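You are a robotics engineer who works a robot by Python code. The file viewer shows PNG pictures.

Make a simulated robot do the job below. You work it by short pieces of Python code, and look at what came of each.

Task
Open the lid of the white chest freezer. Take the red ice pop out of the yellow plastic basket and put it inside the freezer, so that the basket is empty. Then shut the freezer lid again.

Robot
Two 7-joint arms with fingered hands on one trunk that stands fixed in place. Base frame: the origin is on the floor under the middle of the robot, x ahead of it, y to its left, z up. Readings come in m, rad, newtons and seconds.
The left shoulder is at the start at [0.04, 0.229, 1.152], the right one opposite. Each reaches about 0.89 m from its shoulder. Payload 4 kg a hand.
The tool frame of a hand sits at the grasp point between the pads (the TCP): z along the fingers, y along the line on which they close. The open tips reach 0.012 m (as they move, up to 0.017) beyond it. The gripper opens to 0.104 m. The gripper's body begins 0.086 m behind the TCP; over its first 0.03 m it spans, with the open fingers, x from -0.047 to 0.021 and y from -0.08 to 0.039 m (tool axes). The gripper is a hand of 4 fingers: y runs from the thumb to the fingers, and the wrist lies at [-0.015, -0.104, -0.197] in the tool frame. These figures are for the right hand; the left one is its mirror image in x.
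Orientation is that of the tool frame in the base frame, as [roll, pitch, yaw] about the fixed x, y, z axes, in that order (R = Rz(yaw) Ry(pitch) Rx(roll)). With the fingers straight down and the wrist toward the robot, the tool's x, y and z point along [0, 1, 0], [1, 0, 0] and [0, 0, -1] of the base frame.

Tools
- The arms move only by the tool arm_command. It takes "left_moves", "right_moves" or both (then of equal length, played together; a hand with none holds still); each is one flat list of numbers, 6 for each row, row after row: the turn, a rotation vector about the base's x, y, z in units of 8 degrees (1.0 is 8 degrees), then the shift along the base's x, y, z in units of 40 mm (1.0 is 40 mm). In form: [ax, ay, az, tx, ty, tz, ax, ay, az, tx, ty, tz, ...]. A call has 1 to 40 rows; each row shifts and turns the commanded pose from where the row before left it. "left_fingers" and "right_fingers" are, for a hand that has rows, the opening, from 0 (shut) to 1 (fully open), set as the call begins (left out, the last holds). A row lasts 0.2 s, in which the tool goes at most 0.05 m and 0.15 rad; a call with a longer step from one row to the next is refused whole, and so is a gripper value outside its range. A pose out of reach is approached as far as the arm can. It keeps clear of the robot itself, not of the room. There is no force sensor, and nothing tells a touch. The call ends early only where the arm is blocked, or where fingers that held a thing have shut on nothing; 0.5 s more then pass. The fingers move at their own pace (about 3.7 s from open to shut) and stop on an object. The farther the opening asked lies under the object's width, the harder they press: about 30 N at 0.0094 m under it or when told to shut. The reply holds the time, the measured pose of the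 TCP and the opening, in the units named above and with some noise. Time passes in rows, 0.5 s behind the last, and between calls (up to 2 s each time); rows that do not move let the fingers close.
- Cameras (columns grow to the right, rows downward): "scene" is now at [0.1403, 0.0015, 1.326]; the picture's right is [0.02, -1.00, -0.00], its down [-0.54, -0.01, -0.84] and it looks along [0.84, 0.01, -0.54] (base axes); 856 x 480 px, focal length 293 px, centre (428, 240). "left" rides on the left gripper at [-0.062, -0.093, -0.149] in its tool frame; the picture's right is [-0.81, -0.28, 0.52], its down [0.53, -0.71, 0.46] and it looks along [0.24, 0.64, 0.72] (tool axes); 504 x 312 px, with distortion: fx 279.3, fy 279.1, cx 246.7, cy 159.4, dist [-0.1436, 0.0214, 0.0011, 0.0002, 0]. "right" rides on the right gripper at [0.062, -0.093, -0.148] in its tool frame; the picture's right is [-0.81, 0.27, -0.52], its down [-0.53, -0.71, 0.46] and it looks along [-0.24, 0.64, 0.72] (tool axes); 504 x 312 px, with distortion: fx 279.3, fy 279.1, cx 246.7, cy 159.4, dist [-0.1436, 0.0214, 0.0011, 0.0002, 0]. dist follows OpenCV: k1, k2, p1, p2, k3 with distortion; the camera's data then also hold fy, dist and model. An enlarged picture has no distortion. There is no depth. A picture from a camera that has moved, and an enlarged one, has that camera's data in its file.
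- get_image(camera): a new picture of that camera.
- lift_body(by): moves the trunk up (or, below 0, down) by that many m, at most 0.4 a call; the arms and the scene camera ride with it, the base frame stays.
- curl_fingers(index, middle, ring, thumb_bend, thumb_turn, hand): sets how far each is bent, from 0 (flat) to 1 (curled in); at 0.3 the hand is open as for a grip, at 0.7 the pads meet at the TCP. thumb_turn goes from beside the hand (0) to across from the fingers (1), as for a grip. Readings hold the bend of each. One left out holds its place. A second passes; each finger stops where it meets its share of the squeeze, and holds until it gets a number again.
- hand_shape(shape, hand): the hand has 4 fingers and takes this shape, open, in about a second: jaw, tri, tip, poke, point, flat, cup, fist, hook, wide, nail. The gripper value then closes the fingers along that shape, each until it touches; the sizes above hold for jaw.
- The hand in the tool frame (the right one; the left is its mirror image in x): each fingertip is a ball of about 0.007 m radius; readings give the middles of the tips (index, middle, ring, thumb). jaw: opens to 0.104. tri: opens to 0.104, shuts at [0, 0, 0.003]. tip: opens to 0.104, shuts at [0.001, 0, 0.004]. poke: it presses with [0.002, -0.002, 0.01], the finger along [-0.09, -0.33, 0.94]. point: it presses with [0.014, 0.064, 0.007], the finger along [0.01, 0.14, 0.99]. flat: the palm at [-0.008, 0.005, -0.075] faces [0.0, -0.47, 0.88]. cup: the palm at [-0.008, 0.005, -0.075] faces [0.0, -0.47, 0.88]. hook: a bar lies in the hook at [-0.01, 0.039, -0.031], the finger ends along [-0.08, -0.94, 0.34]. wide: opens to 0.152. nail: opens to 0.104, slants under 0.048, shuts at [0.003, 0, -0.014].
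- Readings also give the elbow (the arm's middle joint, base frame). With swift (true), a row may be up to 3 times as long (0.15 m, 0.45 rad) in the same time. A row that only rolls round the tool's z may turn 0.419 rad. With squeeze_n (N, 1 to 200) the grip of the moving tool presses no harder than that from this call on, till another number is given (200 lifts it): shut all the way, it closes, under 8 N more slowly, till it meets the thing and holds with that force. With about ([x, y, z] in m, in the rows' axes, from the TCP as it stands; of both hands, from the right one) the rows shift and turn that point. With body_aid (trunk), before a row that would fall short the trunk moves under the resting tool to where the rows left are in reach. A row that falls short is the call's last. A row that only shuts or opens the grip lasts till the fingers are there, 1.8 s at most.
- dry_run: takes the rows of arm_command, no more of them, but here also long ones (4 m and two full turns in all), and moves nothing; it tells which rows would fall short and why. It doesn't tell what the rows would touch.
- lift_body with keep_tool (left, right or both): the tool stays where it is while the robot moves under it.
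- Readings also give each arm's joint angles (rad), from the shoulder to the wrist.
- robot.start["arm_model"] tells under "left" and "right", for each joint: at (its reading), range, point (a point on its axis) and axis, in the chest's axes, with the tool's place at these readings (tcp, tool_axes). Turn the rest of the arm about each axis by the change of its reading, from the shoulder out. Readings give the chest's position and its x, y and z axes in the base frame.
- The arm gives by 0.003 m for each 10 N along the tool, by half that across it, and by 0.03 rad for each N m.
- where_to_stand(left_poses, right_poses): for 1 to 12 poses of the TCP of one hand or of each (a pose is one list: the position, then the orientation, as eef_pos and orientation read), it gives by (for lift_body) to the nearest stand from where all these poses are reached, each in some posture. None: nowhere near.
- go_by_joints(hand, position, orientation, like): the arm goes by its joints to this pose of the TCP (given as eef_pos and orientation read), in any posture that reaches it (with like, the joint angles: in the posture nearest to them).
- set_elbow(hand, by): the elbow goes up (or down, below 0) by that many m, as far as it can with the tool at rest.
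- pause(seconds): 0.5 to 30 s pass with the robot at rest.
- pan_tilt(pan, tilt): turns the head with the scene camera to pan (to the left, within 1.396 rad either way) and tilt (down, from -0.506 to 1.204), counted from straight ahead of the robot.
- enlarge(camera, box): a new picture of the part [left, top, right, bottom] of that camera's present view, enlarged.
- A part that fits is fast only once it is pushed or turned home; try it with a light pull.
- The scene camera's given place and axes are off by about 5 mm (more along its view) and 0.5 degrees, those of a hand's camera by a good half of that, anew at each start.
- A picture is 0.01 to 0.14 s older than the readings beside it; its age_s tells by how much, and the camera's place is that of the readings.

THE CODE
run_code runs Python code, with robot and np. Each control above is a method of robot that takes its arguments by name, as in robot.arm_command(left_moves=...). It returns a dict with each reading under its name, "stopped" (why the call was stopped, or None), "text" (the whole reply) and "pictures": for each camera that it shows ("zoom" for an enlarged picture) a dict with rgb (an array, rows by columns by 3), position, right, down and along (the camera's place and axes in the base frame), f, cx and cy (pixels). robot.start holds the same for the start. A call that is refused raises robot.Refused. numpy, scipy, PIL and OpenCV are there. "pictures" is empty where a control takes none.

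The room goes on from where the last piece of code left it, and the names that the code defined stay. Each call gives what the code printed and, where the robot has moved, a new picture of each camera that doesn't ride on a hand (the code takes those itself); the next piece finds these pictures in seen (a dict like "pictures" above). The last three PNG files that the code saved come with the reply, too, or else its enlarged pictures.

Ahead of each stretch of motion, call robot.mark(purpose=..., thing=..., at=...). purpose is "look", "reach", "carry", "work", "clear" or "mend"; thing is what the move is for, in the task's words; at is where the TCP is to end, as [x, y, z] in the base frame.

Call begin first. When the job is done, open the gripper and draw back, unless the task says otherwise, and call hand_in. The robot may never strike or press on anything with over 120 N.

Request:
begin()

```text
The code runs in /workdir/runs/start0.
t: 0.0
left_eef_pos: [0.4523, 0.0435, 1.4963]
left_orientation: [3.141, -0.001, 1.573]
left_finger_gap: 0.1034
left_shape: jaw
left_bend: [0.3, 0.3, 0.3, 0.3, 0.97]
left_fingertips: [[-0.0055, 0.058, 0.0029], [0.0102, 0.0595, 0.004], [0.0285, 0.0602, 0.0005], [0.0003, -0.0592, 0.0024]]
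left_joint angles: [2.55, 0.056, -1.251, 0.723, 1.538, -2.032, 0.712]
left_elbow: [0.2238, 0.2196, 1.4452]
right_eef_pos: [0.3474, -0.2916, 1.5235]
right_orientation: [3.14, 0.0, 1.568]
right_finger_gap: 0.1039
right_shape: jaw
right_bend: [0.3, 0.3, 0.3, 0.3, 0.97]
right_fingertips: [[0.0059, 0.059, 0.0036], [-0.0112, 0.0588, 0.0047], [-0.0287, 0.059, 0.0002], [0.0001, -0.0586, 0.0022]]
right_joint angles: [-0.154, 2.545, 1.248, 1.028, 2.044, -1.995, 0.431]
right_elbow: [0.0958, -0.402, 1.4477]
trunk travel left (down, up): [-0.358, 0.149]
chest position: [0.0152, 0.0003, 1.1516]
chest axes: [[0.9999, -0.0004, -0.0133], [0.0004, 1.0, 0.0], [0.0133, 0.0, 0.9999]]
head pan, tilt: [0.017, 0.559]
at 0 s; pictures: scene
```

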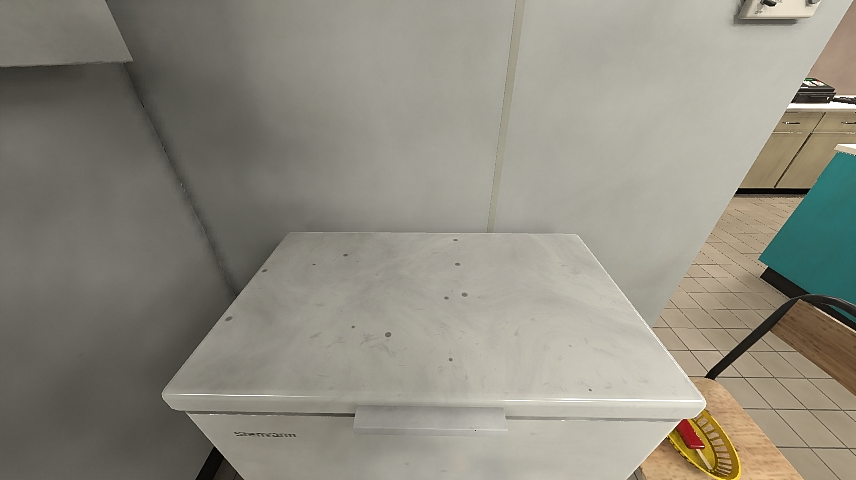

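```python
import json
s=robot.start
for k,v in s.items():
    if k!='pictures': print(k, v)
for k,v in s['pictures'].items():
    print(k,{a:b for a,b in v.items() if a!='rgb'})
from PIL import Image
r=robot.enlarge(camera='scene',box=[330,370,530,480]); 
print({a:b for a,b in r['pictures']['zoom'].items() if a!='rgb'})
Image.fromarray(r['pictures']['zoom']['rgb']).save('z1.png')
for c in ['left','right']:
    r=robot.get_image(camera=c); Image.fromarray(r['pictures'][c]['rgb']).save(c+'.png')
    print({a:b for a,b in r['pictures'][c].items() if a!='rgb'})
```

```text
stopped None
text t: 0.0
left_eef_pos: [0.4523, 0.0435, 1.4963]
left_orientation: [3.141, -0.001, 1.573]
left_finger_gap: 0.1034
left_shape: jaw
left_bend: [0.3, 0.3, 0.3, 0.3, 0.97]
left_fingertips: [[-0.0055, 0.058, 0.0029], [0.0102, 0.0595, 0.004], [0.0285, 0.0602, 0.0005], [0.0003, -0.0592, 0.0024]]
left_joint angles: [2.55, 0.056, -1.251, 0.723, 1.538, -2.032, 0.712]
left_elbow: [0.2238, 0.2196, 1.4452]
right_eef_pos: [0.3474, -0.2916, 1.5235]
right_orientation: [3.14, 0.0, 1.568]
right_finger_gap: 0.1039
right_shape: jaw
right_bend: [0.3, 0.3, 0.3, 0.3, 0.97]
right_fingertips: [[0.0059, 0.059, 0.0036], [-0.0112, 0.0588, 0.0047], [-0.0287, 0.059, 0.0002], [0.0001, -0.0586, 0.0022]]
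right_joint angles: [-0.154, 2.545, 1.248, 1.028, 2.044, -1.995, 0.431]
right_elbow: [0.0958, -0.402, 1.4477]
trunk travel left (down, up): [-0.358, 0.149]
chest position: [0.0152, 0.0003, 1.1516]
chest axes: [[0.9999, -0.0004, -0.0133], [0.0004, 1.0, 0.0], [0.0133, 0.0, 0.9999]]
head pan, tilt: [0.017, 0.559]
t 0.0
left_eef_pos [0.4523, 0.0435, 1.4963]
left_orientation [3.141, -0.001, 1.573]
left_finger_gap 0.1034
left_shape jaw
left_bend [0.3, 0.3, 0.3, 0.3, 0.97]
left_fingertips [[-0.0055, 0.058, 0.0029], [0.0102, 0.0595, 0.004], [0.0285, 0.0602, 0.0005], [0.0003, -0.0592, 0.0024]]
left_joint angles [2.55, 0.056, -1.251, 0.723, 1.538, -2.032, 0.712]
left_elbow [0.2238, 0.2196, 1.4452]
right_eef_pos [0.3474, -0.2916, 1.5235]
right_orientation [3.14, 0.0, 1.568]
right_finger_gap 0.1039
right_shape jaw
right_bend [0.3, 0.3, 0.3, 0.3, 0.97]
right_fingertips [[0.0059, 0.059, 0.0036], [-0.0112, 0.0588, 0.0047], [-0.0287, 0.059, 0.0002], [0.0001, -0.0586, 0.0022]]
right_joint angles [-0.154, 2.545, 1.248, 1.028, 2.044, -1.995, 0.431]
right_elbow [0.0958, -0.402, 1.4477]
trunk travel left (down, up) [-0.358, 0.149]
chest position [0.0152, 0.0003, 1.1516]
chest axes [[0.9999, -0.0004, -0.0133], [0.0004, 1.0, 0.0], [0.0133, 0.0, 0.9999]]
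head pan, tilt [0.017, 0.559]
arm_model {'left': {'at': [2.54975, 0.05672, -1.25105, 0.72344, 1.53729, -2.03191, 0.7114], 'range': [[-1.15192, 2.96706], [-0.40143, 2.56563], [-2.56563, 2.56563], [0.03491, 2.51327], [-2.86234, 2.86234], [-2.00713, 2.00713], [-3.00197, 3.00197]], 'point': [[0.0246, 0.1579, 0.0007], [0.0246, 0.2289, 0.0007], [0.0811, 0.2348, 0.0871], [0.2056, 0.2196, 0.2953], [0.2476, 0.1833, 0.3849], [0.3022, 0.0578, 0.5501], [0.3365, 0.0579, 0.5071]], 'axis': [[0.0, -1.0, 0.0], [-0.8372, 0.0, 0.5468], [-0.5459, -0.0566, -0.8359], [0.8046, -0.3138, -0.5042], [-0.2545, 0.5849, -0.7701], [-0.5093, -0.758, -0.4074], [-0.623, -0.0018, 0.7822]], 'slides': [False, False, False, False, False, False, False], 'tcp': [0.412, 0.0432, 0.3557], 'tool_axes': [[-0.0018, 1.0, 0.0009], [0.9996, 0.0018, 0.0268], [0.0268, 0.0009, -0.9996]]}, 'right': {'at': [-0.15411, 2.54417, 1.24861, 1.0273, 2.04378, -1.99456, 0.43197], 'range': [[-1.15192, 2.96706], [-0.40143, 2.56563], [-2.56563, 2.56563], [0.03491, 2.51327], [-2.86234, 2.86234], [-2.00713, 2.00713], [-3.00197, 3.00197]], 'point': [[0.0246, -0.1579, 0.0007], [0.0246, -0.2289, 0.0007], [0.0366, -0.287, 0.0853], [0.0764, -0.3988, 0.2974], [0.1129, -0.3874, 0.3957], [0.1971, -0.3058, 0.5754], [0.2313, -0.3058, 0.5323]], 'axis': [[0.0, -1.0, 0.0], [-0.9901, 0.0, 0.1403], [0.116, -0.5626, 0.8186], [-0.9142, 0.2617, 0.3094], [0.3923, 0.3804, 0.8375], [0.326, -0.9089, 0.2601], [0.6227, -0.0005, -0.7824]], 'slides': [False, False, False, False, False, False, False], 'tcp': [0.3067, -0.2909, 0.381], 'tool_axes': [[0.0016, 1.0, 0.0007], [0.9996, -0.0017, 0.0265], [0.0265, 0.0006, -0.9996]]}}
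scene {'position': array([0.1403, 0.0015, 1.326 ]), 'right': array([ 1.670e-02, -9.999e-01, -2.000e-04]), 'down': array([-0.5406, -0.0088, -0.8412]), 'along': array([ 0.8411,  0.0141, -0.5407]), 'f': 293.0, 'cx': 428.0, 'cy': 240.0, 'age_s': 0.029}
right {'position': array([ 0.2547, -0.2284,  1.6712]), 'right': array([ 0.2736, -0.8113,  0.5167]), 'down': array([-0.7143, -0.5311, -0.4557]), 'along': array([ 0.6441, -0.2444, -0.7248]), 'f': 279.3, 'cx': 246.7, 'cy': 159.4, 'fy': 279.1, 'dist': array([-0.1436,  0.0214,  0.0011,  0.0002,  0.    ]), 'model': 'radial', 'age_s': 0.033}
left {'position': array([ 0.3606, -0.02  ,  1.6446]), 'right': array([-0.2752, -0.8097, -0.5184]), 'down': array([-0.7134,  0.5334, -0.4545]), 'along': array([ 0.6445,  0.2448, -0.7244]), 'f': 279.3, 'cx': 246.7, 'cy': 159.4, 'fy': 279.1, 'dist': array([-0.1436,  0.0214,  0.0011,  0.0002,  0.    ]), 'model': 'radial', 'age_s': 0.025}
{'position': array([0.1403, 0.0015, 1.326 ]), 'right': array([ 1.670e-02, -9.999e-01, -2.000e-04]), 'down': array([-0.5406, -0.0088, -0.8412]), 'along': array([ 0.8411,  0.0141, -0.5407]), 'f': 1253.9, 'cx': 419.4, 'cy': -547.2, 'age_s': 0.029}
{'position': array([ 0.3606, -0.02  ,  1.6446]), 'right': array([-0.2752, -0.8097, -0.5184]), 'down': array([-0.7134,  0.5334, -0.4545]), 'along': array([ 0.6445,  0.2448, -0.7244]), 'f': 279.3, 'cx': 246.7, 'cy': 159.4, 'fy': 279.1, 'dist': array([-0.1436,  0.0214,  0.0011,  0.0002,  0.    ]), 'model': 'radial', 'age_s': 0.025}
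{'position': array([ 0.2547, -0.2284,  1.6712]), 'right': array([ 0.2736, -0.8113,  0.5167]), 'down': array([-0.7143, -0.5311, -0.4557]), 'along': array([ 0.6441, -0.2444, -0.7248]), 'f': 279.3, 'cx': 246.7, 'cy': 159.4, 'fy': 279.1, 'dist': array([-0.1436,  0.0214,  0.0011,  0.0002,  0.    ]), 'model': 'radial', 'age_s': 0.033}
at 0 s; pictures: z1.png, left.png, right.png
```

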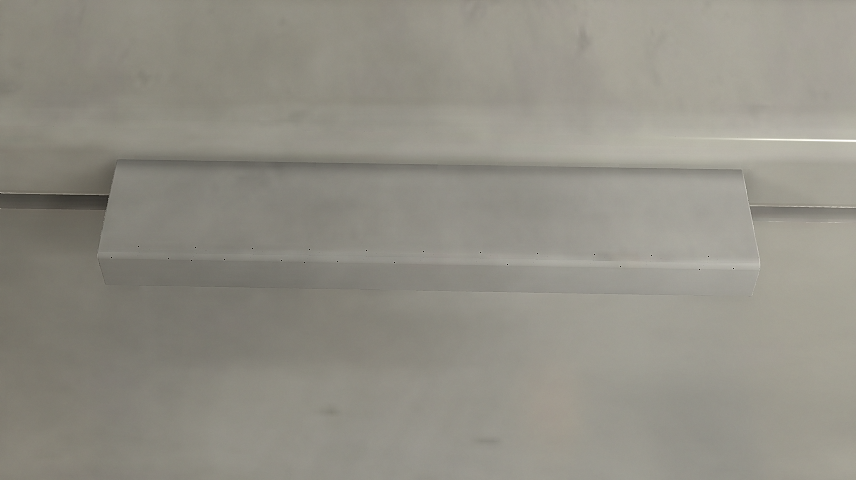

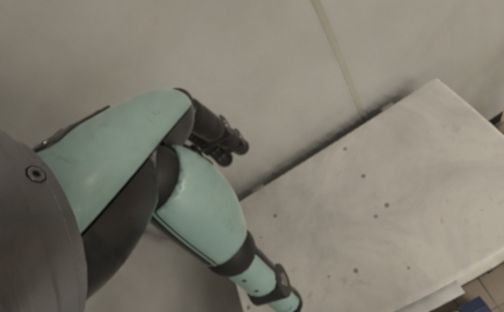

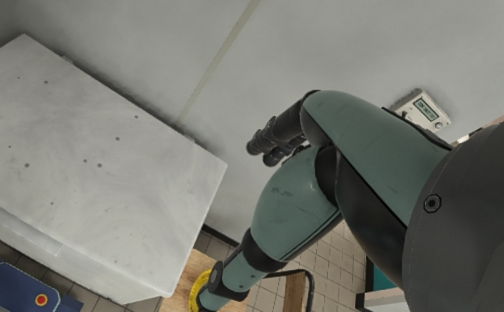

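```python
import cv2
from scipy.spatial.transform import Rotation as Rot
def ray(cam,u,v):
    if 'dist' in cam and cam.get('dist') is not None:
        K=np.array([[cam['f'],0,cam['cx']],[0,cam['fy'],cam['cy']],[0,0,1]])
        p=cv2.undistortPointsIter(np.array([[[u,v]]],float),K,np.array(cam['dist']),None,None,(cv2.TERM_CRITERIA_COUNT|cv2.TERM_CRITERIA_EPS,100,1e-9))[0,0]
        x,y=p
    else:
        x=(u-cam['cx'])/cam['f']; y=(v-cam['cy'])/cam.get('fy',cam['f'])
    d=np.array(cam['along'])+x*np.array(cam['right'])+y*np.array(cam['down'])
    return np.array(cam['position']),d/np.linalg.norm(d)
def tri(*obs):
    A=np.zeros((3,3));b=np.zeros(3);rs=[ray(*o) for o in obs]
    for o,d in rs:
        M=np.eye(3)-np.outer(d,d);A+=M;b+=M@o
    p=np.linalg.solve(A,b)
    return p,[float(np.linalg.norm(np.cross(p-o,d))) for o,d in rs]
def onz(cam,u,v,z):
    o,d=ray(cam,u,v);return o+d*(z-o[2])/d[2]
def onx(cam,u,v,x):
    o,d=ray(cam,u,v);return o+d*(x-o[0])/d[0]
def proj(cam,p):
    q=np.array(p)-cam['position'];z=q@cam['along'];x=q@cam['right']/z;y=q@cam['down']/z
    if cam.get('dist') is not None:
        k1,k2,p1,p2,k3=cam['dist'];r2=x*x+y*y;s=1+k1*r2+k2*r2*r2
        x,y=x*s+2*p1*x*y+p2*(r2+2*x*x),y*s+p1*(r2+2*y*y)+2*p2*x*y
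    return np.array([cam['cx']+cam['f']*x,cam['cy']+cam.get('fy',cam['f'])*y])
def zoom(c,box,name):
    p=robot.enlarge(camera=c,box=box)['pictures']['zoom'];Image.fromarray(p['rgb']).save(name+'.png');return p
def shot(c,name=None):
    p=robot.get_image(camera=c)['pictures'][c];Image.fromarray(p['rgb']).save((name or c)+'.png');return p
np.set_printoptions(precision=4,suppress=True)
S0=s['pictures']['scene']
L0=zoom('left',[224,62,504,312],'l0')
R0=zoom('right',[0,20,260,312],'r0')
Sz=zoom('scene',[140,200,740,480],'s0')
print(L0['rgb'].shape,R0['rgb'].shape,Sz['rgb'].shape)
```

```text
(313, 504, 3) (313, 504, 3) (480, 856, 3)
at 0 s; pictures: l0.png, r0.png, s0.png
```

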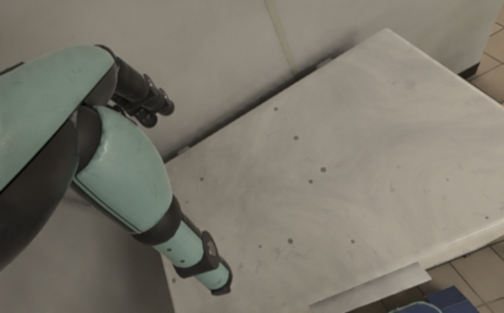

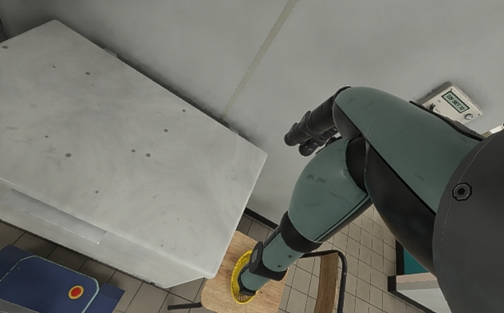

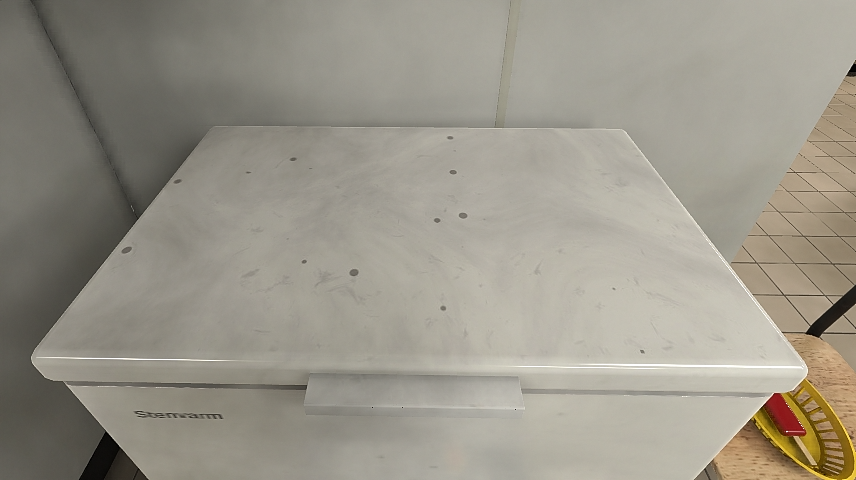

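```python
pts={'a':((450,138),(276,108.5),(164,113)),'b':((453,172),(296,138),(166,130.5)),'c':((463,215.5),(323.5,170),(148.5,155)),'d':((437,220),(311,182),(133.5,151)),'e':((354,272.5),(290.5,241),(68.5,155)),'f':((443,308),(353,241.5),(98.5,192))}
for k,(a,b,c) in pts.items():
    print(k,tri((Sz,*a),(L0,*b),(R0,*c)))
L1=zoom('left',[380,250,490,312],'l1')
R1=zoom('right',[0,195,110,275],'r1')
R2=zoom('right',[120,85,240,170],'r2')
```

```text
a (array([ 0.7878, -0.0571,  0.9225]), [0.010935669491586324, 0.03545499650362845, 0.02848907407371503])
b (array([ 0.7465, -0.0701,  0.8624]), [0.0052375143220116166, 0.0055637634701297565, 0.0016902288640718406])
c (array([ 0.636 , -0.0785,  0.8599]), [0.005063661587123474, 0.005187093039203739, 0.0007840476529714053])
d (array([ 0.6232, -0.0369,  0.8613]), [0.005513293205192927, 0.0051624566988740395, 0.0012441546342322886])
e (array([0.5226, 0.0805, 0.8583]), [0.0057630322979321715, 0.00565673804719281, 0.0008571930548875466])
f (array([ 0.472 , -0.0397,  0.853 ]), [0.005878774772980684, 0.004607993448404485, 0.0013078618477449784])
at 0 s; pictures: l1.png, r1.png, r2.png
```

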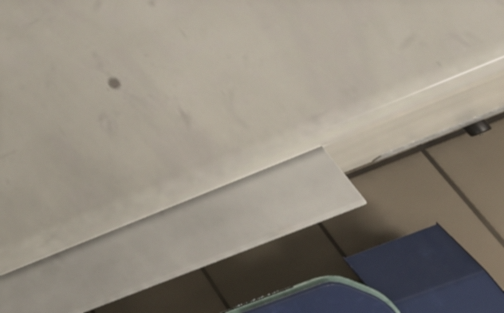

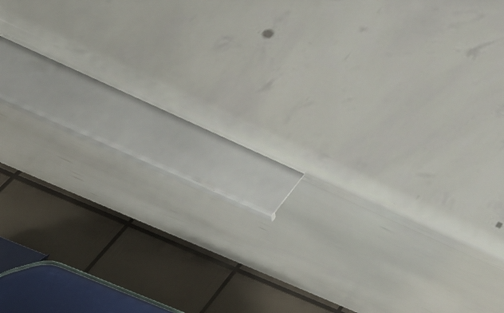

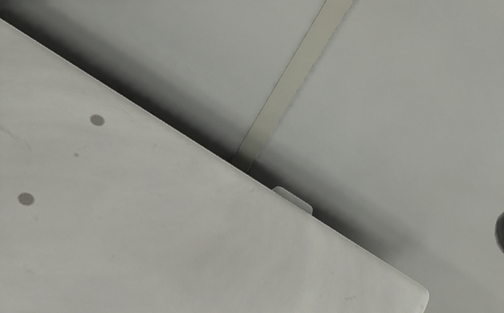

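```python
Z1=zoom('scene',[330,370,530,480],'z1')
print('handle root right',tri((Z1,742,170),(L1,323,147),(R1,305,174)))
print('handle front right',tri((Z1,759,264),(L1,366,203),(R1,273,214)))
print('LR only',tri((L1,323,147),(R1,305,174)),tri((L1,366,203),(R1,273,214)),tri((L1,114,83),(R1,268,34)))
for z in [0.855,0.86]:
  print(z)
  for n,p in dict(bl=(213,126),br=(624,129),fl=(32,358),fr=(806,368)).items(): print(n,onz(Sz,*p,z))
  print('L br',onz(L0,388,28,z),'R bl',onz(R0,54,20,z),'R br',onz(R0,267,154,z),'R fr',onz(R0,215,277,z))
  print('hinge',onz(R2,278,187,z-0.01),onz(R2,311,206,z-.01))
for z in [0.82,0.83,0.84]:
  print(z,[onz(Z1,*p,z) for p in [(116,159),(742,170),(98,257),(759,264)]])
print(onx(Z1,753,296,0.338))
Z2=zoom('scene',[640,370,800,480],'z2')
Z3=zoom('scene',[150,370,290,450],'z3')
```

```text
handle root right (array([ 0.3976, -0.1217,  0.836 ]), [0.00411900173759659, 0.005191770555355243, 0.001130718116923785])
handle front right (array([ 0.3653, -0.1214,  0.8345]), [0.0038791980536911734, 0.004980975776704829, 0.0013401970344667326])
LR only (array([ 0.3952, -0.1237,  0.8566]), [0.0010988638502026557, 0.0010988638502025879]) (array([ 0.3638, -0.1233,  0.8557]), [0.0006287713159365359, 0.0006287713159365643]) (array([ 0.4671, -0.0427,  0.8731]), [0.001961531523743197, 0.001961531523743163])
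0.855
bl [0.9126 0.4456 0.855 ]
br [ 0.9147 -0.4443  0.855 ]
fl [0.3992 0.4398 0.855 ]
fr [ 0.4024 -0.4373  0.855 ]
L br [ 0.9047 -0.4525  0.855 ] R bl [0.8978 0.4352 0.855 ] R br [ 0.9027 -0.4375  0.855 ] R fr [ 0.4022 -0.4431  0.855 ]
hinge [ 0.9229 -0.2459  0.845 ] [ 0.9252 -0.2852  0.845 ]
0.86
bl [0.9044 0.4409 0.86  ]
br [ 0.9065 -0.4396  0.86  ]
fl [0.3965 0.4352 0.86  ]
fr [ 0.3996 -0.4326  0.86  ]
L br [ 0.9012 -0.4498  0.86  ] R bl [0.8938 0.4311 0.86  ] R br [ 0.8987 -0.4362  0.86  ] R fr [ 0.4013 -0.4418  0.86  ]
hinge [ 0.9188 -0.2458  0.85  ] [ 0.9212 -0.2848  0.85  ]
0.82 [array([0.406 , 0.1267, 0.82  ]), array([ 0.4058, -0.1214,  0.82  ]), array([0.3699, 0.1255, 0.82  ]), array([ 0.3716, -0.1209,  0.82  ])]
0.83 [array([0.4007, 0.1243, 0.83  ]), array([ 0.4005, -0.119 ,  0.83  ]), array([0.3654, 0.1231, 0.83  ]), array([ 0.367 , -0.1185,  0.83  ])]
0.84 [array([0.3955, 0.1218, 0.84  ]), array([ 0.3953, -0.1165,  0.84  ]), array([0.3608, 0.1206, 0.84  ]), array([ 0.3624, -0.116 ,  0.84  ])]
[ 0.338  -0.1043  0.8722]
at 0 s; pictures: z1.png, z2.png, z3.png
```

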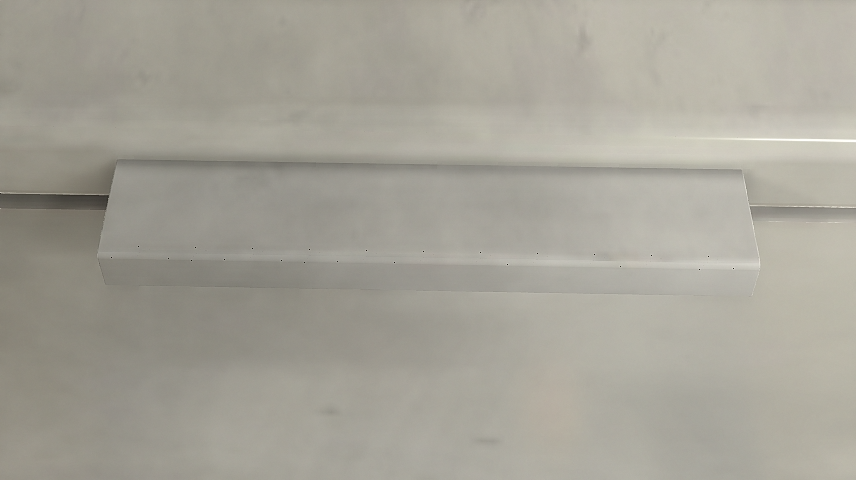

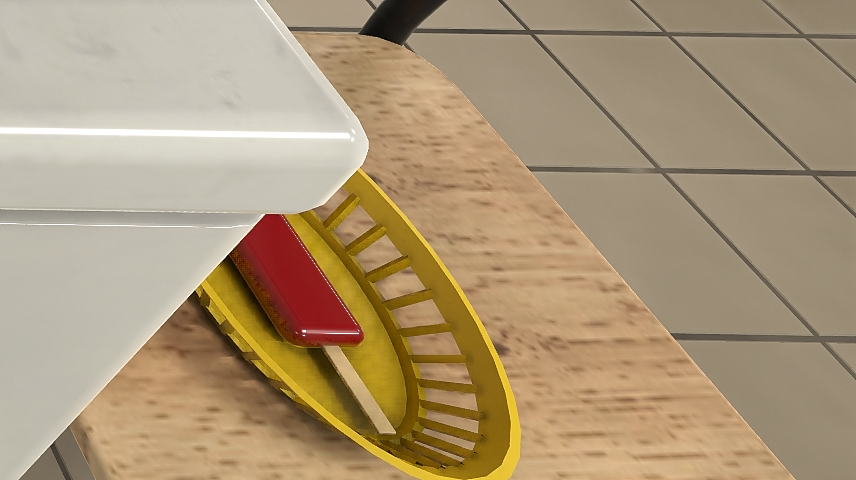

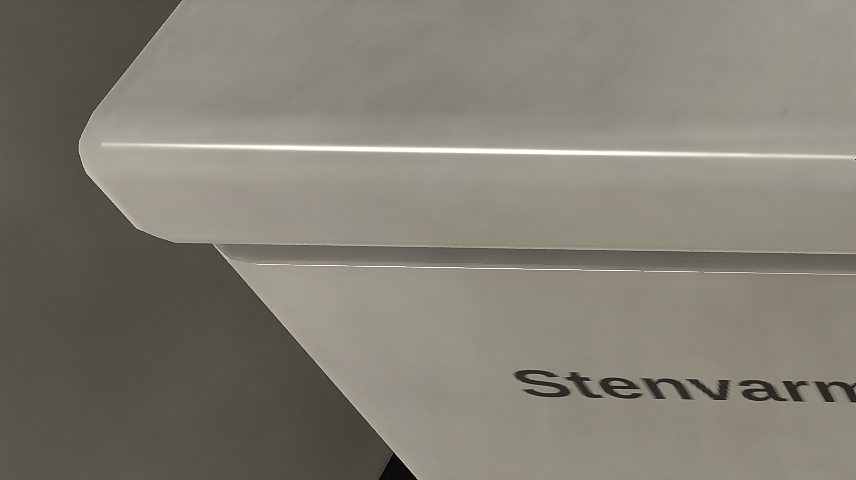

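```python
R3=zoom('right',[140,220,330,312],'r3')
Z4=zoom('scene',[620,280,856,480],'z4')
Zs=zoom('scene',[320,220,500,370],'zs')
for z in [0.43,0.46,0.49]:
    print(z,onz(Z2,388,434,z),onz(Z2,330,340,z),onz(Z2,258,220,z))
print(onx(Z1,753,296,0.365),onx(Z1,759,264,0.365), onx(Z1,800,207,0.40),onx(Z1,800,222,0.40))
```

```text
0.43 [ 0.4643 -0.714   0.43  ] [ 0.5126 -0.7167  0.43  ] [ 0.5825 -0.7219  0.43  ]
0.46 [ 0.4534 -0.6901  0.46  ] [ 0.5001 -0.6927  0.46  ] [ 0.5677 -0.6977  0.46  ]
0.49 [ 0.4426 -0.6661  0.49  ] [ 0.4877 -0.6686  0.49  ] [ 0.5529 -0.6735  0.49  ]
[ 0.365  -0.1187  0.8102] [ 0.365  -0.1174  0.8344] [ 0.4    -0.1454  0.8043] [ 0.4    -0.1473  0.7926]
at 0 s; pictures: r3.png, z4.png, zs.png
```

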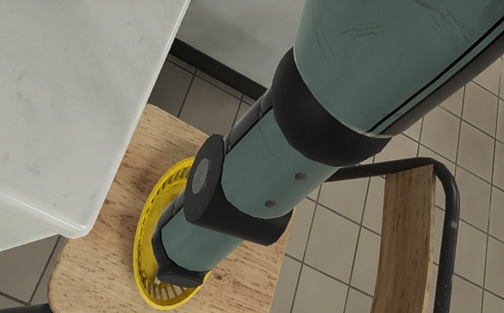

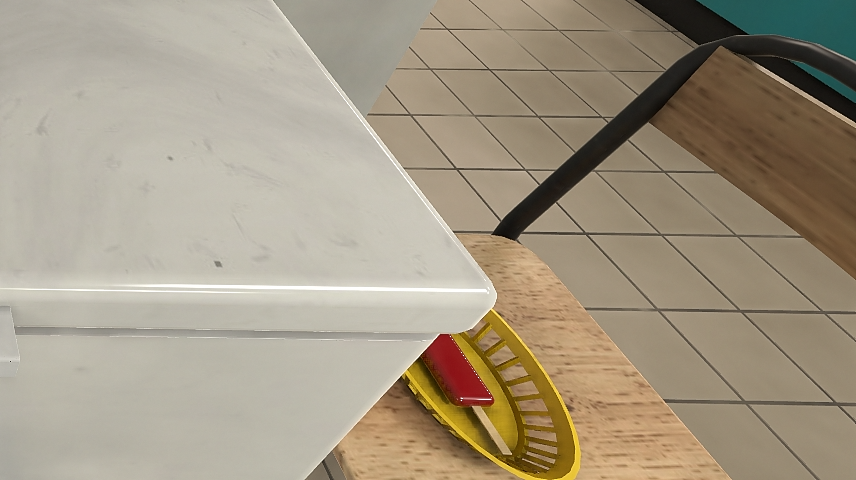

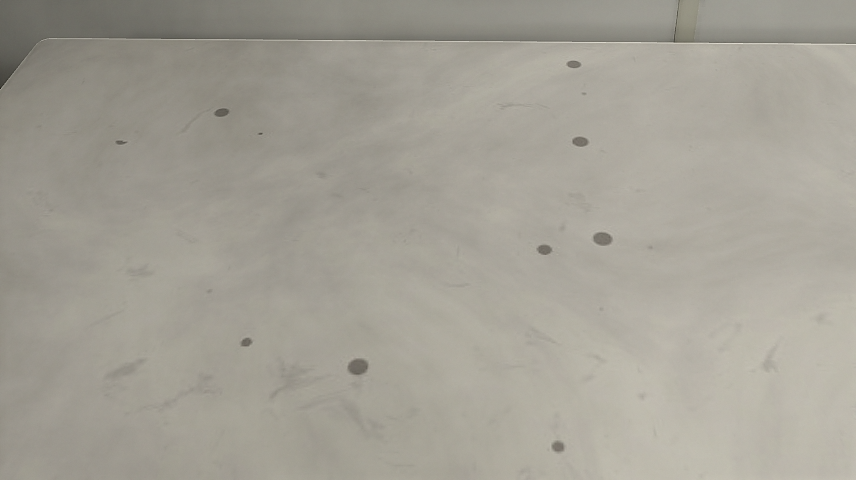

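```python
print('basket near tip',tri((R3,163,308),(Z2,495,479)))
print('chair post/seat',tri((R3,322,176),(Z4,505,234)), 'back board top',tri((R3,433,165),(Z4,721,46)),tri((R3,384,172),(Z4,649,121)))
from scipy.optimize import least_squares
AM=s['arm_model'];C0=np.array(s['chest position']);RC0=np.array(s['chest axes']).T
RC0=Rot.from_matrix(RC0).as_matrix()
MOD={}
for h in AM:
    m=AM[h]
    f=lambda p:RC0.T@(RC0@(C0+RC0@np.array(p))-C0)
    MOD[h]=dict(at=np.array(m['at']),rng=np.array(m['range']),pt=[f(p) for p in m['point']],ax=[RC0@np.array(a) for a in m['axis']],tcp=f(m['tcp']),R=RC0@np.array(m['tool_axes']).T)
def fk(h,q,C=C0,RC=RC0):
    m=MOD[h];R=np.eye(3);t=np.zeros(3);P=[]
    for i in range(7):
        P.append(R@m['pt'][i]+t)
        Ri=Rot.from_rotvec(m['ax'][i]/np.linalg.norm(m['ax'][i])*(q[i]-m['at'][i])).as_matrix()
        t=R@(m['pt'][i]-Ri@m['pt'][i])+t;R=R@Ri
    return C+RC@(R@m['tcp']+t),RC@R@m['R'],[C+RC@p for p in P]
for h in AM:
    p,R,P=fk(h,s[h+'_joint angles']);print(p,Rot.from_matrix(R).as_euler('xyz'),P[1],P[3],P[5],P[6],R.T@(P[5]-p))
def eul(R):return Rot.from_matrix(R).as_euler('xyz').tolist()
def Rm(e):return Rot.from_euler('xyz',e).as_matrix()
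def Ry(d):return Rot.from_euler('y',d,degrees=True).as_matrix()
def Rz(d):return Rot.from_euler('z',d,degrees=True).as_matrix()
def Rx(d):return Rot.from_euler('x',d,degrees=True).as_matrix()
RD=np.array([[0,1,0],[1,0,0],[0,0,-1.]]).T
H=np.array([0.915,0,0.81])
def lidpose(th,p0,R0_): return H+Ry(th)@(np.array(p0)-H),Ry(th)@R0_
for tilt in [0,20,35]:
  Rr=Ry(-tilt)@Rz(-90)@RD
  lp=[list(p)+eul(R) for p,R in [lidpose(t,[0.38,0.07,0.825],Ry(-100)@RD) for t in [0,30,62]]]
  r=robot.where_to_stand(left_poses=lp,right_poses=[[0.54,-0.70,0.46]+eul(Rr)])
  print(tilt,r['text'])
```

```text
basket near tip (array([ 0.4149, -0.6831,  0.5178]), [0.0011020064238206743, 0.0011020064238207456])
chair post/seat (array([ 0.7772, -0.9997,  0.3408]), [0.001777141293274403, 0.0017771412932744456]) back board top (array([ 0.6916, -0.9161,  0.8066]), [0.0011356461847212376, 0.001135646184721271]) (array([ 0.6916, -0.9091,  0.6938]), [0.0037796976498419206, 0.0037796976498419978])
[0.4516 0.0427 1.4959] [-3.1414 -0.0006  1.5715] [0.0553 0.2292 1.1513] [0.244  0.2195 1.4411] [0.3471 0.0575 1.6932] [0.3803 0.0576 1.6493] [ 0.015  -0.1045 -0.1973]
[ 0.347  -0.2906  1.5238] [-3.1406  0.0016  1.5691] [ 0.0549 -0.2286  1.1513] [ 0.1145 -0.3983  1.4467] [ 0.2427 -0.305   1.7212] [ 0.2757 -0.3051  1.6772] [-0.0149 -0.1044 -0.1972]
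0 by: None
20 by: None
35 by: None
at 0 s; pictures: scene
```

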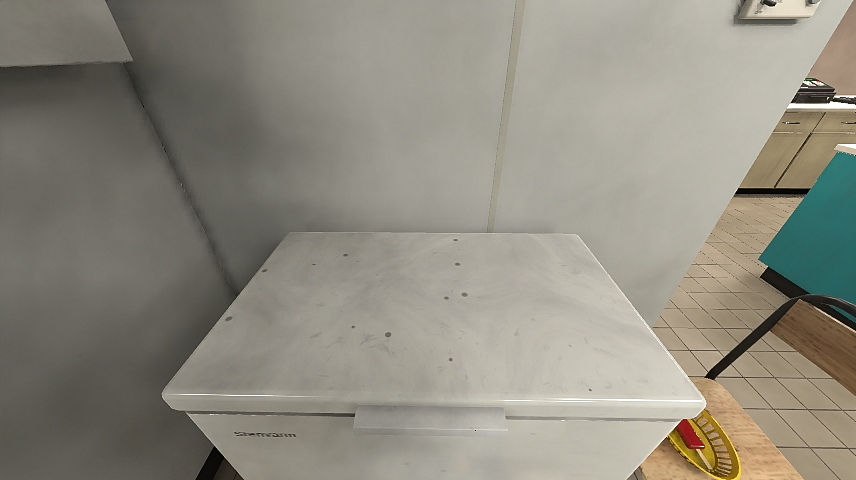

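```python
def ik(h,p,R,q0,C=C0,RC=RC0,w=0.01,elb=None):
    m=MOD[h]
    def res(q):
        pp,RR,P=fk(h,q,C,RC)
        r=[(pp-p)*10,Rot.from_matrix(RR@R.T).as_rotvec()*2,w*(q-q0)]
        if elb is not None:r.append(0.1*(P[3]-elb))
        return np.concatenate(r)
    lo,hi=m['rng'].T
    o=least_squares(res,np.clip(q0,lo+1e-3,hi-1e-3),bounds=(lo,hi))
    pp,RR,P=fk(h,o.x,C,RC)
    return o.x,np.linalg.norm(pp-p),np.linalg.norm(Rot.from_matrix(RR@R.T).as_rotvec()),P
for tilt in [0,20,35]:
  Rr=Ry(-tilt)@Rz(-90)@RD
  print('R',tilt,robot.where_to_stand(right_poses=[[0.53,-0.69,0.48]+eul(Rr)])['text'])
for pit in [70,80,90,100]:
  for yaw in [0,-20,-40]:
    out=[]
    for t in [0,30,62]:
        p,R=lidpose(t,[0.38,0.07,0.825],Rz(yaw)@Ry(-pit)@RD)
        out.append(robot.where_to_stand(left_poses=[list(p)+eul(R)])['text'])
    print(pit,yaw,out)
```

```text
R 0 by: -0.3
R 20 by: -0.3
R 35 by: -0.3
70 0 ['by: None', 'by: -0.1', 'by: 0.1']
70 -20 ['by: -0.1', 'by: -0.1', 'by: 0.1']
70 -40 ['by: -0.1', 'by: 0.0', 'by: 0.1']
80 0 ['by: None', 'by: 0.1', 'by: 0.1']
80 -20 ['by: None', 'by: -0.2', 'by: 0.1']
80 -40 ['by: -0.1', 'by: 0.1', 'by: 0.1']
90 0 ['by: None', 'by: 0.1', 'by: 0.1']
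90 -20 ['by: -0.2', 'by: 0.1', 'by: 0.0']
90 -40 ['by: 0.0', 'by: 0.1', 'by: 0.0']
100 0 ['by: None', 'by: 0.1', 'by: 0.0']
100 -20 ['by: None', 'by: 0.1', 'by: 0.0']
100 -40 ['by: 0.0', 'by: 0.0', 'by: 0.0']
at 0 s; pictures: scene
```

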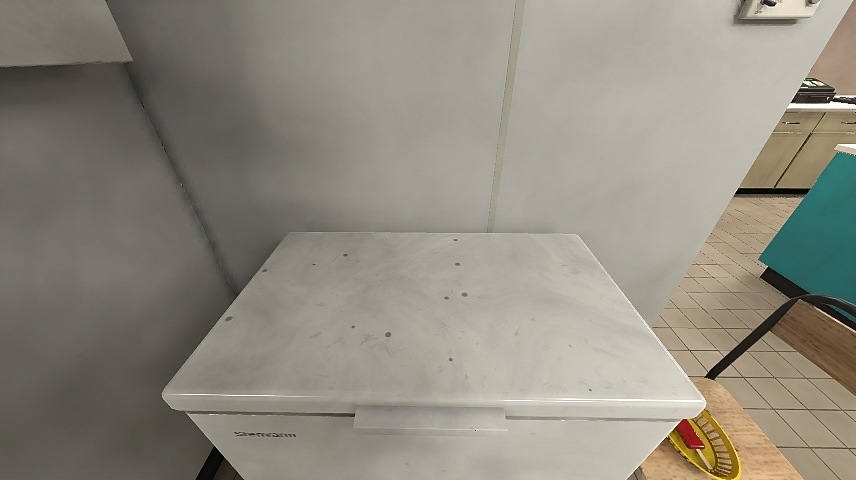

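```python
Rr=Ry(-11)@Rz(-90)@RD
for pit in [90,100,110]:
  for yaw in [-30,-40,-50]:
    lp=[list(p)+eul(R) for p,R in [lidpose(t,[0.38,0.085,0.822],Rz(yaw)@Ry(-pit)@RD) for t in [0,30,58]]]
    R_=Rz(yaw)@Ry(-pit)@RD
    pre=list(np.array([0.38,0.085,0.822])-0.05*R_[:,2])+eul(R_)
    print(pit,yaw,robot.where_to_stand(left_poses=lp+[pre],right_poses=[[0.535,-0.68,0.478]+eul(Rr)])['text'],robot.where_to_stand(left_poses=lp[:1]+[pre],right_poses=[[0.535,-0.68,0.478]+eul(Rr)])['text'])
Cl=C0+RC0[:,2]*-0.22
for pit,yaw in [(95,-40)]:
  for el0 in [[0.05,0.5,0.75],[0.0,0.45,0.68]]:
    q=np.array([0,0.8,-1.0,1.9,1.5,0.8,0.5])
    for t in range(0,66,8):
        p,R=lidpose(t,[0.38,0.085,0.822],Rz(yaw)@Ry(-pit)@RD)
        q,e,er,P=ik('left',p,R,q,Cl,elb=np.array(el0) if t==0 else None)
        print(t,q.round(2),round(e,4),round(er,3),P[3].round(2),P[5].round(2))
```

```text
90 -30 by: None by: None
90 -40 by: None by: None
90 -50 by: None by: None
100 -30 by: None by: None
100 -40 by: None by: None
100 -50 by: -0.3 by: -0.3
110 -30 by: -0.3 by: -0.3
110 -40 by: -0.3 by: -0.3
110 -50 by: -0.3 by: -0.3
0 [ 0.05  0.91 -0.81  2.39  1.03  0.75 -0.58] 0.0 0.0 [0.08 0.49 0.7 ] [0.25 0.22 0.7 ]
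8 [ 0.14  0.89 -0.67  2.51  1.44  0.56 -0.77] 0.0151 0.083 [0.1  0.49 0.7 ] [0.26 0.22 0.77]
16 [ 0.56  1.01 -0.74  2.51  2.03  0.54 -0.92] 0.0355 0.179 [0.18 0.51 0.77] [0.3  0.23 0.86]
24 [ 1.71  1.19 -1.46  2.51  2.86  0.7  -0.99] 0.0316 0.127 [0.21 0.54 0.95] [0.31 0.24 0.99]
32 [ 2.92  0.84 -2.57  2.46  2.86  0.84 -0.27] 0.0044 0.068 [0.13 0.47 1.16] [0.3  0.23 1.06]
40 [ 2.97  0.73 -2.56  2.15  2.86  0.49 -0.03] 0.0112 0.114 [0.13 0.45 1.19] [0.36 0.23 1.14]
48 [ 2.97  0.56 -2.57  1.79  2.86  0.1   0.21] 0.0073 0.078 [0.13 0.4  1.22] [0.4  0.23 1.23]
56 [ 2.88  0.38 -2.56  1.4   2.86 -0.22  0.38] 0.0 0.0 [0.17 0.34 1.24] [0.45 0.22 1.3 ]
64 [ 2.58  0.22 -2.4   0.72  2.86 -0.69  0.34] 0.0 0.0 [0.26 0.28 1.2 ] [0.52 0.22 1.36]
0 [-0.14  0.75 -0.56  2.39  0.79  0.57 -0.36] 0.0 0.0 [0.04 0.45 0.67] [0.25 0.22 0.7 ]
8 [-0.12  0.53 -0.32  2.51  0.83  0.15 -0.23] 0.0151 0.083 [0.04 0.4  0.63] [0.26 0.22 0.77]
16 [ 0.19  0.46 -0.2   2.51  0.57 -0.25  0.33] 0.0355 0.179 [0.14 0.38 0.63] [0.3  0.23 0.86]
24 [ 0.75  0.67 -0.3   2.51  0.48 -0.79  0.96] 0.0316 0.127 [0.26 0.44 0.75] [0.31 0.24 0.99]
32 [ 1.11  0.57 -0.37  2.47  0.52 -1.25  1.1 ] 0.0 0.0 [0.33 0.41 0.82] [0.29 0.22 1.07]
40 [ 1.35  0.5  -0.39  2.18  0.69 -1.34  1.05] 0.0 0.0 [0.36 0.38 0.89] [0.33 0.22 1.16]
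48 [ 1.55  0.41 -0.42  1.83  0.79 -1.37  0.96] 0.0 0.0 [0.37 0.35 0.95] [0.39 0.22 1.23]
56 [ 1.75  0.3  -0.45  1.4   0.86 -1.36  0.82] 0.0 0.0 [0.38 0.32 1.01] [0.45 0.22 1.3 ]
64 [ 2.02  0.14 -0.45  0.72  0.9  -1.27  0.56] 0.0 0.0 [0.35 0.26 1.1 ] [0.52 0.22 1.36]
at 0 s; pictures: scene
```

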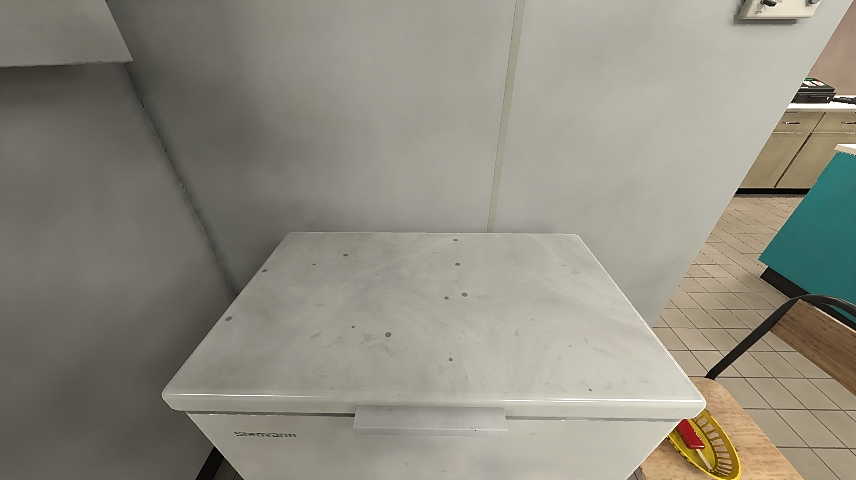

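```python
from scipy.spatial.transform import Slerp, RotationSpline
from scipy.interpolate import CubicSpline, PchipInterpolator
def rows_of(poses):
    out=[]
    for (p0,Ra),(p1,Rb) in zip(poses[:-1],poses[1:]):
        out+=list(np.degrees(Rot.from_matrix(Rb@Ra.T).as_rotvec())/8)+list((np.array(p1)-np.array(p0))/0.04)
    return [float(x) for x in out]
ST=dict(s)
def cur(h):return np.array(ST[h+'_eef_pos']),Rm(ST[h+'_orientation'])
def path(wps,v=0.04,w=0.12,n=None,ease=True):
    P=np.array([a for a,b in wps],float);Rs=Rot.from_matrix([b for a,b in wps])
    d=[max(np.linalg.norm(P[i+1]-P[i])/v,(Rs[i+1]*Rs[i].inv()).magnitude()/w,1e-3) for i in range(len(P)-1)]
    T=np.r_[0,np.cumsum(d)]
    if n is None:n=int(np.ceil(T[-1]))+(2 if ease else 0)
    sp=np.ones(n)
    if ease and n>=4: sp[0]=sp[-1]=0.35;sp[1]=sp[-2]=0.75
    tt=np.r_[0,np.cumsum(sp)]/sp.sum()*T[-1];tt=np.clip(tt,0,T[-1])
    if len(P)>2: pp=PchipInterpolator(T,P)(tt)
    else: pp=P[0]+np.outer(tt/T[-1],P[1]-P[0])
    rr=Slerp(T,Rs)(tt).as_matrix()
    return list(zip(pp,rr))
for pit,yaw,y in [(95,-45,0.03),(95,-55,0.06),(100,-50,0.06),(95,-65,0.07)]:
    G=np.array([0.379,y,0.824]);RG=Rz(yaw)@Ry(-pit)@RD
    pre=G+[-0.05,0.03,0]
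    mid=(np.array([0.47,0.07,1.2]),Rz(yaw*0.7)@Ry(-pit*0.7)@RD)
    mid2=(np.array([0.35,0.09,0.97]),RG)
    ps=[cur('left'),mid,mid2,(pre,RG),(G,RG)]+[lidpose(t,G,RG) for t in range(5,75,5)]
    print(pit,yaw,robot.dry_run(left_moves=rows_of(ps))['text'])
```

```text
95 -45 left hand would fall short: row 1, 2, 3, 4, 5, 6, 7, 8, 9, 10 (row 1: joint 4 at its end (1 is at the shoulder); short by 0.044 m and 0.192 rad; another posture of the arm reaches the last pose; with body_aid the robot looks for a place from which the rows are in reach)
left fingertips at the last pose, as now bent (base frame): [[0.795, 0.027, 1.343], [0.8, 0.039, 1.331], [0.804, 0.054, 1.323], [0.689, 0.025, 1.293]]
95 -55 left hand would fall short: row 2, 3, 4, 5 (row 2: joint 4 at its end (1 is at the shoulder); short by 0.258 m and 0.559 rad; another posture of the arm reaches the last pose; with body_aid the robot looks for a place from which the rows are in reach)
left fingertips at the last pose, as now bent (base frame): [[0.795, 0.058, 1.343], [0.801, 0.067, 1.33], [0.805, 0.08, 1.319], [0.689, 0.054, 1.294]]
100 -50 left hand would fall short: row 1, 2, 3, 4, 5, 6, 7, 8, 9, 10 (row 1: joint 4 at its end (1 is at the shoulder); short by 0.045 m and 0.209 rad; another posture of the arm reaches the last pose; with body_aid the robot looks for a place from which the rows are in reach)
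left fingertips at the last pose, as now bent (base frame): [[0.793, 0.062, 1.346], [0.799, 0.072, 1.334], [0.803, 0.086, 1.324], [0.691, 0.051, 1.29]]
95 -65 every row is in reach
left fingertips at the last pose, as now bent (base frame): [[0.795, 0.069, 1.343], [0.801, 0.076, 1.329], [0.807, 0.087, 1.316], [0.688, 0.063, 1.295]]
at 0 s; pictures: scene
```

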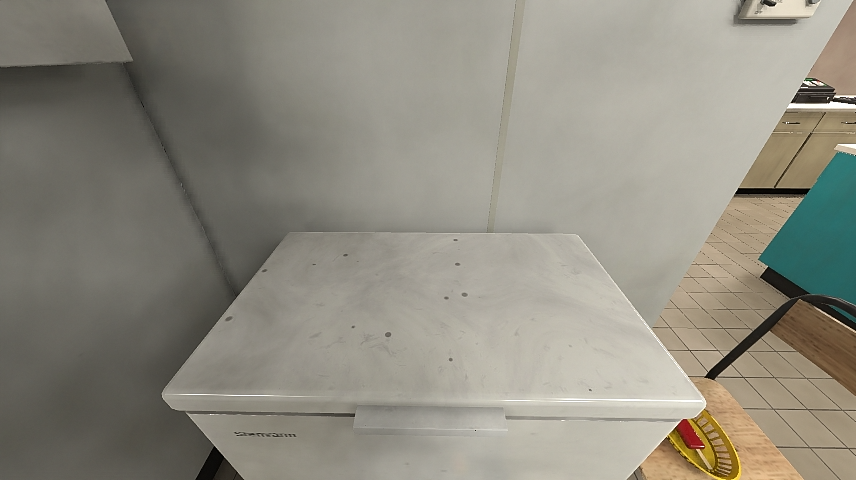

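```python
RG=Rz(-60)@Ry(-95)@RD
G=np.array([0.378,0.07,0.824]);pre=np.array([0.325,0.10,0.824])
wl=[cur('left'),(np.array([0.50,0.06,1.27]),Rz(-42)@Ry(-65)@RD),(np.array([0.36,0.095,1.02]),RG),(np.array([0.327,0.10,0.92]),RG),(pre,RG)]
pl=path(wl);n=len(pl)-1;print(n)
RR=Ry(-11)@Rz(-90)@RD
hov=np.array([0.46,-0.69,0.86])
wr=[cur('right'),(np.array([0.45,-0.58,1.24]),Ry(-15)@Rz(-50)@Ry(-10)@RD),(hov,RR)]
pr=path(wr,n=n)
print(robot.dry_run(left_moves=rows_of(pl),right_moves=rows_of(pr))['text'])
print(robot.dry_run(left_moves=rows_of(pl[::2]+[(pre,RG),(G,RG)]+[lidpose(t,G,RG) for t in list(range(6,68,6))+list(range(60,-1,-6))]))['text'])
for h,ps in [('left',pl),('right',pr)]:
    q=np.array(s[h+'_joint angles'])
    for i,(p,R) in enumerate(ps):
        q,e,er,P=ik(h,p,R,q)
        if i%2==0:print(h,i,p.round(2),q.round(2),round(e,4),P[3].round(2),P[5].round(2),round(np.linalg.norm(P[5]-P[1]),3))
print('left wall foot',onz(S0,210,480,0),onz(S0,225,455,0))
```

```text
26
every row is in reach
left fingertips at the last pose, as now bent (base frame): [[0.316, 0.099, 0.881], [0.332, 0.106, 0.882], [0.344, 0.118, 0.883], [0.326, 0.093, 0.765]]
right fingertips at the last pose, as now bent (base frame): [[0.465, -0.747, 0.858], [0.448, -0.748, 0.854], [0.431, -0.748, 0.854], [0.459, -0.63, 0.858]]
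every row is in reach
left fingertips at the last pose, as now bent (base frame): [[0.369, 0.069, 0.881], [0.384, 0.077, 0.882], [0.397, 0.089, 0.883], [0.379, 0.064, 0.764]]
left 0 [0.45 0.04 1.5 ] [ 2.57  0.06 -1.32  0.72  1.6  -2.01  0.71] 0.0 [0.24 0.22 1.44] [0.35 0.06 1.69] 0.639
left 2 [0.46 0.04 1.48] [ 2.51  0.19 -1.28  0.99  1.59 -1.89  0.81] 0.0 [0.25 0.27 1.43] [0.34 0.07 1.67] 0.61
left 4 [0.48 0.05 1.45] [ 2.4   0.39 -1.23  1.38  1.52 -1.67  0.93] 0.0 [0.27 0.33 1.4 ] [0.33 0.1  1.61] 0.548
left 6 [0.49 0.05 1.42] [ 2.27  0.56 -1.19  1.71  1.39 -1.45  1.01] 0.0 [0.29 0.39 1.35] [0.32 0.13 1.54] 0.479
left 8 [0.5  0.05 1.37] [ 2.11  0.73 -1.17  2.    1.19 -1.22  1.09] 0.0 [0.29 0.44 1.3 ] [0.32 0.16 1.46] 0.409
left 10 [0.5  0.05 1.33] [ 1.9   0.88 -1.16  2.22  0.89 -0.97  1.17] 0.0 [0.28 0.48 1.24] [0.33 0.19 1.37] 0.349
left 12 [0.5  0.06 1.28] [ 1.59  1.   -1.1   2.35  0.47 -0.7   1.28] 0.0 [0.27 0.5  1.17] [0.34 0.22 1.28] 0.312
left 14 [0.49 0.07 1.22] [ 1.12  1.04 -0.9   2.42  0.   -0.49  1.45] 0.0 [0.24 0.51 1.08] [0.34 0.23 1.19] 0.291
left 16 [0.45 0.08 1.16] [ 0.43  0.92 -0.48  2.48 -0.4  -0.21  1.51] 0.0 [0.17 0.49 0.96] [0.32 0.25 1.09] 0.274
left 18 [0.4  0.09 1.09] [-0.11  0.6  -0.18  2.43 -0.47  0.29  1.3 ] 0.0 [0.05 0.42 0.86] [0.29 0.26 0.99] 0.289
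left 20 [0.36 0.1  1.02] [-0.32  0.41 -0.12  2.25 -0.4   0.76  1.1 ] 0.0 [-0.02  0.36  0.84] [0.28 0.27 0.89] 0.342
left 22 [0.33 0.1  0.94] [-0.43  0.36 -0.12  2.09 -0.39  1.    0.98] 0.0 [-0.06  0.35  0.85] [0.25 0.27 0.82] 0.385
left 24 [0.33 0.1  0.87] [-0.41  0.31 -0.15  1.84 -0.4   1.2   0.88] 0.0 [-0.05  0.33  0.84] [0.24 0.27 0.75] 0.45
left 26 [0.33 0.1  0.82] [-0.37  0.29 -0.17  1.67 -0.41  1.32  0.82] 0.0 [-0.04  0.32  0.83] [0.24 0.27 0.7 ] 0.489
right 0 [ 0.35 -0.29  1.52] [-0.15  2.54  1.25  1.03  2.04 -1.99  0.43] 0.0 [ 0.11 -0.4   1.45] [ 0.24 -0.31  1.72] 0.604
right 2 [ 0.36 -0.32  1.5 ] [-0.14  2.44  1.21  1.15  1.98 -1.94  0.48] 0.0 [ 0.11 -0.43  1.43] [ 0.25 -0.33  1.7 ] 0.587
right 4 [ 0.38 -0.38  1.46] [-0.12  2.28  1.15  1.33  1.84 -1.85  0.57] 0.0 [ 0.1  -0.47  1.39] [ 0.26 -0.37  1.65] 0.557
right 6 [ 0.4  -0.43  1.42] [-0.11  2.13  1.09  1.49  1.68 -1.78  0.66] 0.0 [ 0.09 -0.51  1.35] [ 0.27 -0.41  1.6 ] 0.527
right 8 [ 0.42 -0.48  1.37] [-0.11  1.98  1.03  1.62  1.51 -1.73  0.76] 0.0 [ 0.09 -0.53  1.31] [ 0.28 -0.44  1.54] 0.499
right 10 [ 0.44 -0.53  1.33] [-0.11  1.84  0.97  1.74  1.32 -1.69  0.87] 0.0 [ 0.09 -0.55  1.26] [ 0.29 -0.46  1.49] 0.472
right 12 [ 0.45 -0.56  1.27] [-0.13  1.7   0.92  1.85  1.12 -1.67  0.99] 0.0 [ 0.08 -0.57  1.22] [ 0.3  -0.48  1.43] 0.446
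right 14 [ 0.45 -0.59  1.22] [-0.17  1.58  0.88  1.92  0.96 -1.67  1.1 ] 0.0 [ 0.08 -0.57  1.17] [ 0.31 -0.49  1.37] 0.428
right 16 [ 0.45 -0.61  1.16] [-0.23  1.5   0.83  1.92  0.87 -1.65  1.18] 0.0 [ 0.07 -0.57  1.14] [ 0.33 -0.51  1.32] 0.429
right 18 [ 0.46 -0.64  1.1 ] [-0.28  1.44  0.76  1.89  0.8  -1.62  1.28] 0.0 [ 0.07 -0.57  1.12] [ 0.35 -0.53  1.27] 0.436
right 20 [ 0.46 -0.66  1.04] [-0.34  1.42  0.66  1.83  0.75 -1.56  1.41] 0.0 [ 0.07 -0.57  1.11] [ 0.37 -0.55  1.21] 0.45
right 22 [ 0.46 -0.67  0.97] [-0.39  1.44  0.51  1.75  0.75 -1.46  1.58] 0.0 [ 0.07 -0.57  1.11] [ 0.38 -0.57  1.15] 0.47
right 24 [ 0.46 -0.69  0.9 ] [-0.54  1.6   0.34  1.64  0.86 -1.26  1.85] 0.0 [ 0.09 -0.57  1.15] [ 0.4  -0.58  1.09] 0.496
right 26 [ 0.46 -0.69  0.86] [-0.73  1.72  0.32  1.56  0.95 -1.12  2.01] 0.0 [ 0.12 -0.57  1.18] [ 0.41 -0.59  1.05] 0.512
left wall foot [0.5564 0.8112 0.    ] [0.636  0.8036 0.    ]
at 0 s; pictures: scene
```

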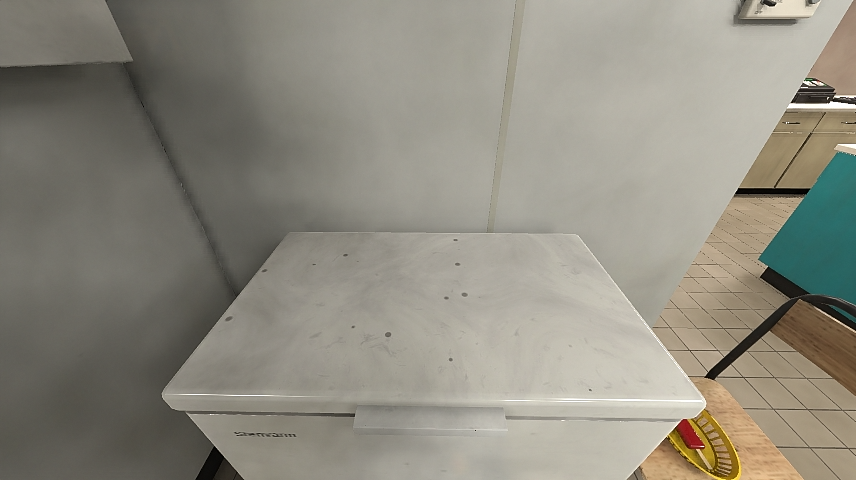

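```python
Lr=shot('left');Rr_=shot('right')
o,d=ray(S0,132,61)
im=[]
for cam in (Lr,Rr_):
    a=cv2.resize(cam['rgb'],None,fx=2,fy=2,interpolation=cv2.INTER_CUBIC).copy()
    for y in [0.3,0.4,0.5,0.6,0.7,0.8]:
        p=o+d*(y-o[1])/d[1];uv=proj(cam,p);print(y,p,uv)
        cv2.circle(a,tuple((uv*2).astype(int).tolist()),4,(255,0,0),1)
    im.append(a)
Image.fromarray(np.vstack(im)).save('chk.png')
Zw=zoom('scene',[0,0,220,130],'zw')
```

```text
0.3 [0.475  0.3    1.3183] [164.8027 319.5805]
0.4 [0.5871 0.4    1.3157] [121.0833 274.241 ]
0.5 [0.6993 0.5    1.3131] [ 93.0656 243.135 ]
0.6 [0.8114 0.6    1.3105] [ 73.9624 220.9019]
0.7 [0.9235 0.7    1.308 ] [ 60.2472 204.3753]
0.8 [1.0356 0.8    1.3054] [ 49.9833 191.6734]
0.3 [0.475  0.3    1.3183] [-231.084   -79.4058]
0.4 [0.5871 0.4    1.3157] [-192.783  -137.4372]
0.5 [0.6993 0.5    1.3131] [-169.5935 -183.2977]
0.6 [0.8114 0.6    1.3105] [-154.3989 -221.3703]
0.7 [0.9235 0.7    1.308 ] [-143.9626 -253.9966]
0.8 [1.0356 0.8    1.3054] [-136.5537 -282.5482]
at 0 s; pictures: right.png, chk.png, zw.png
```

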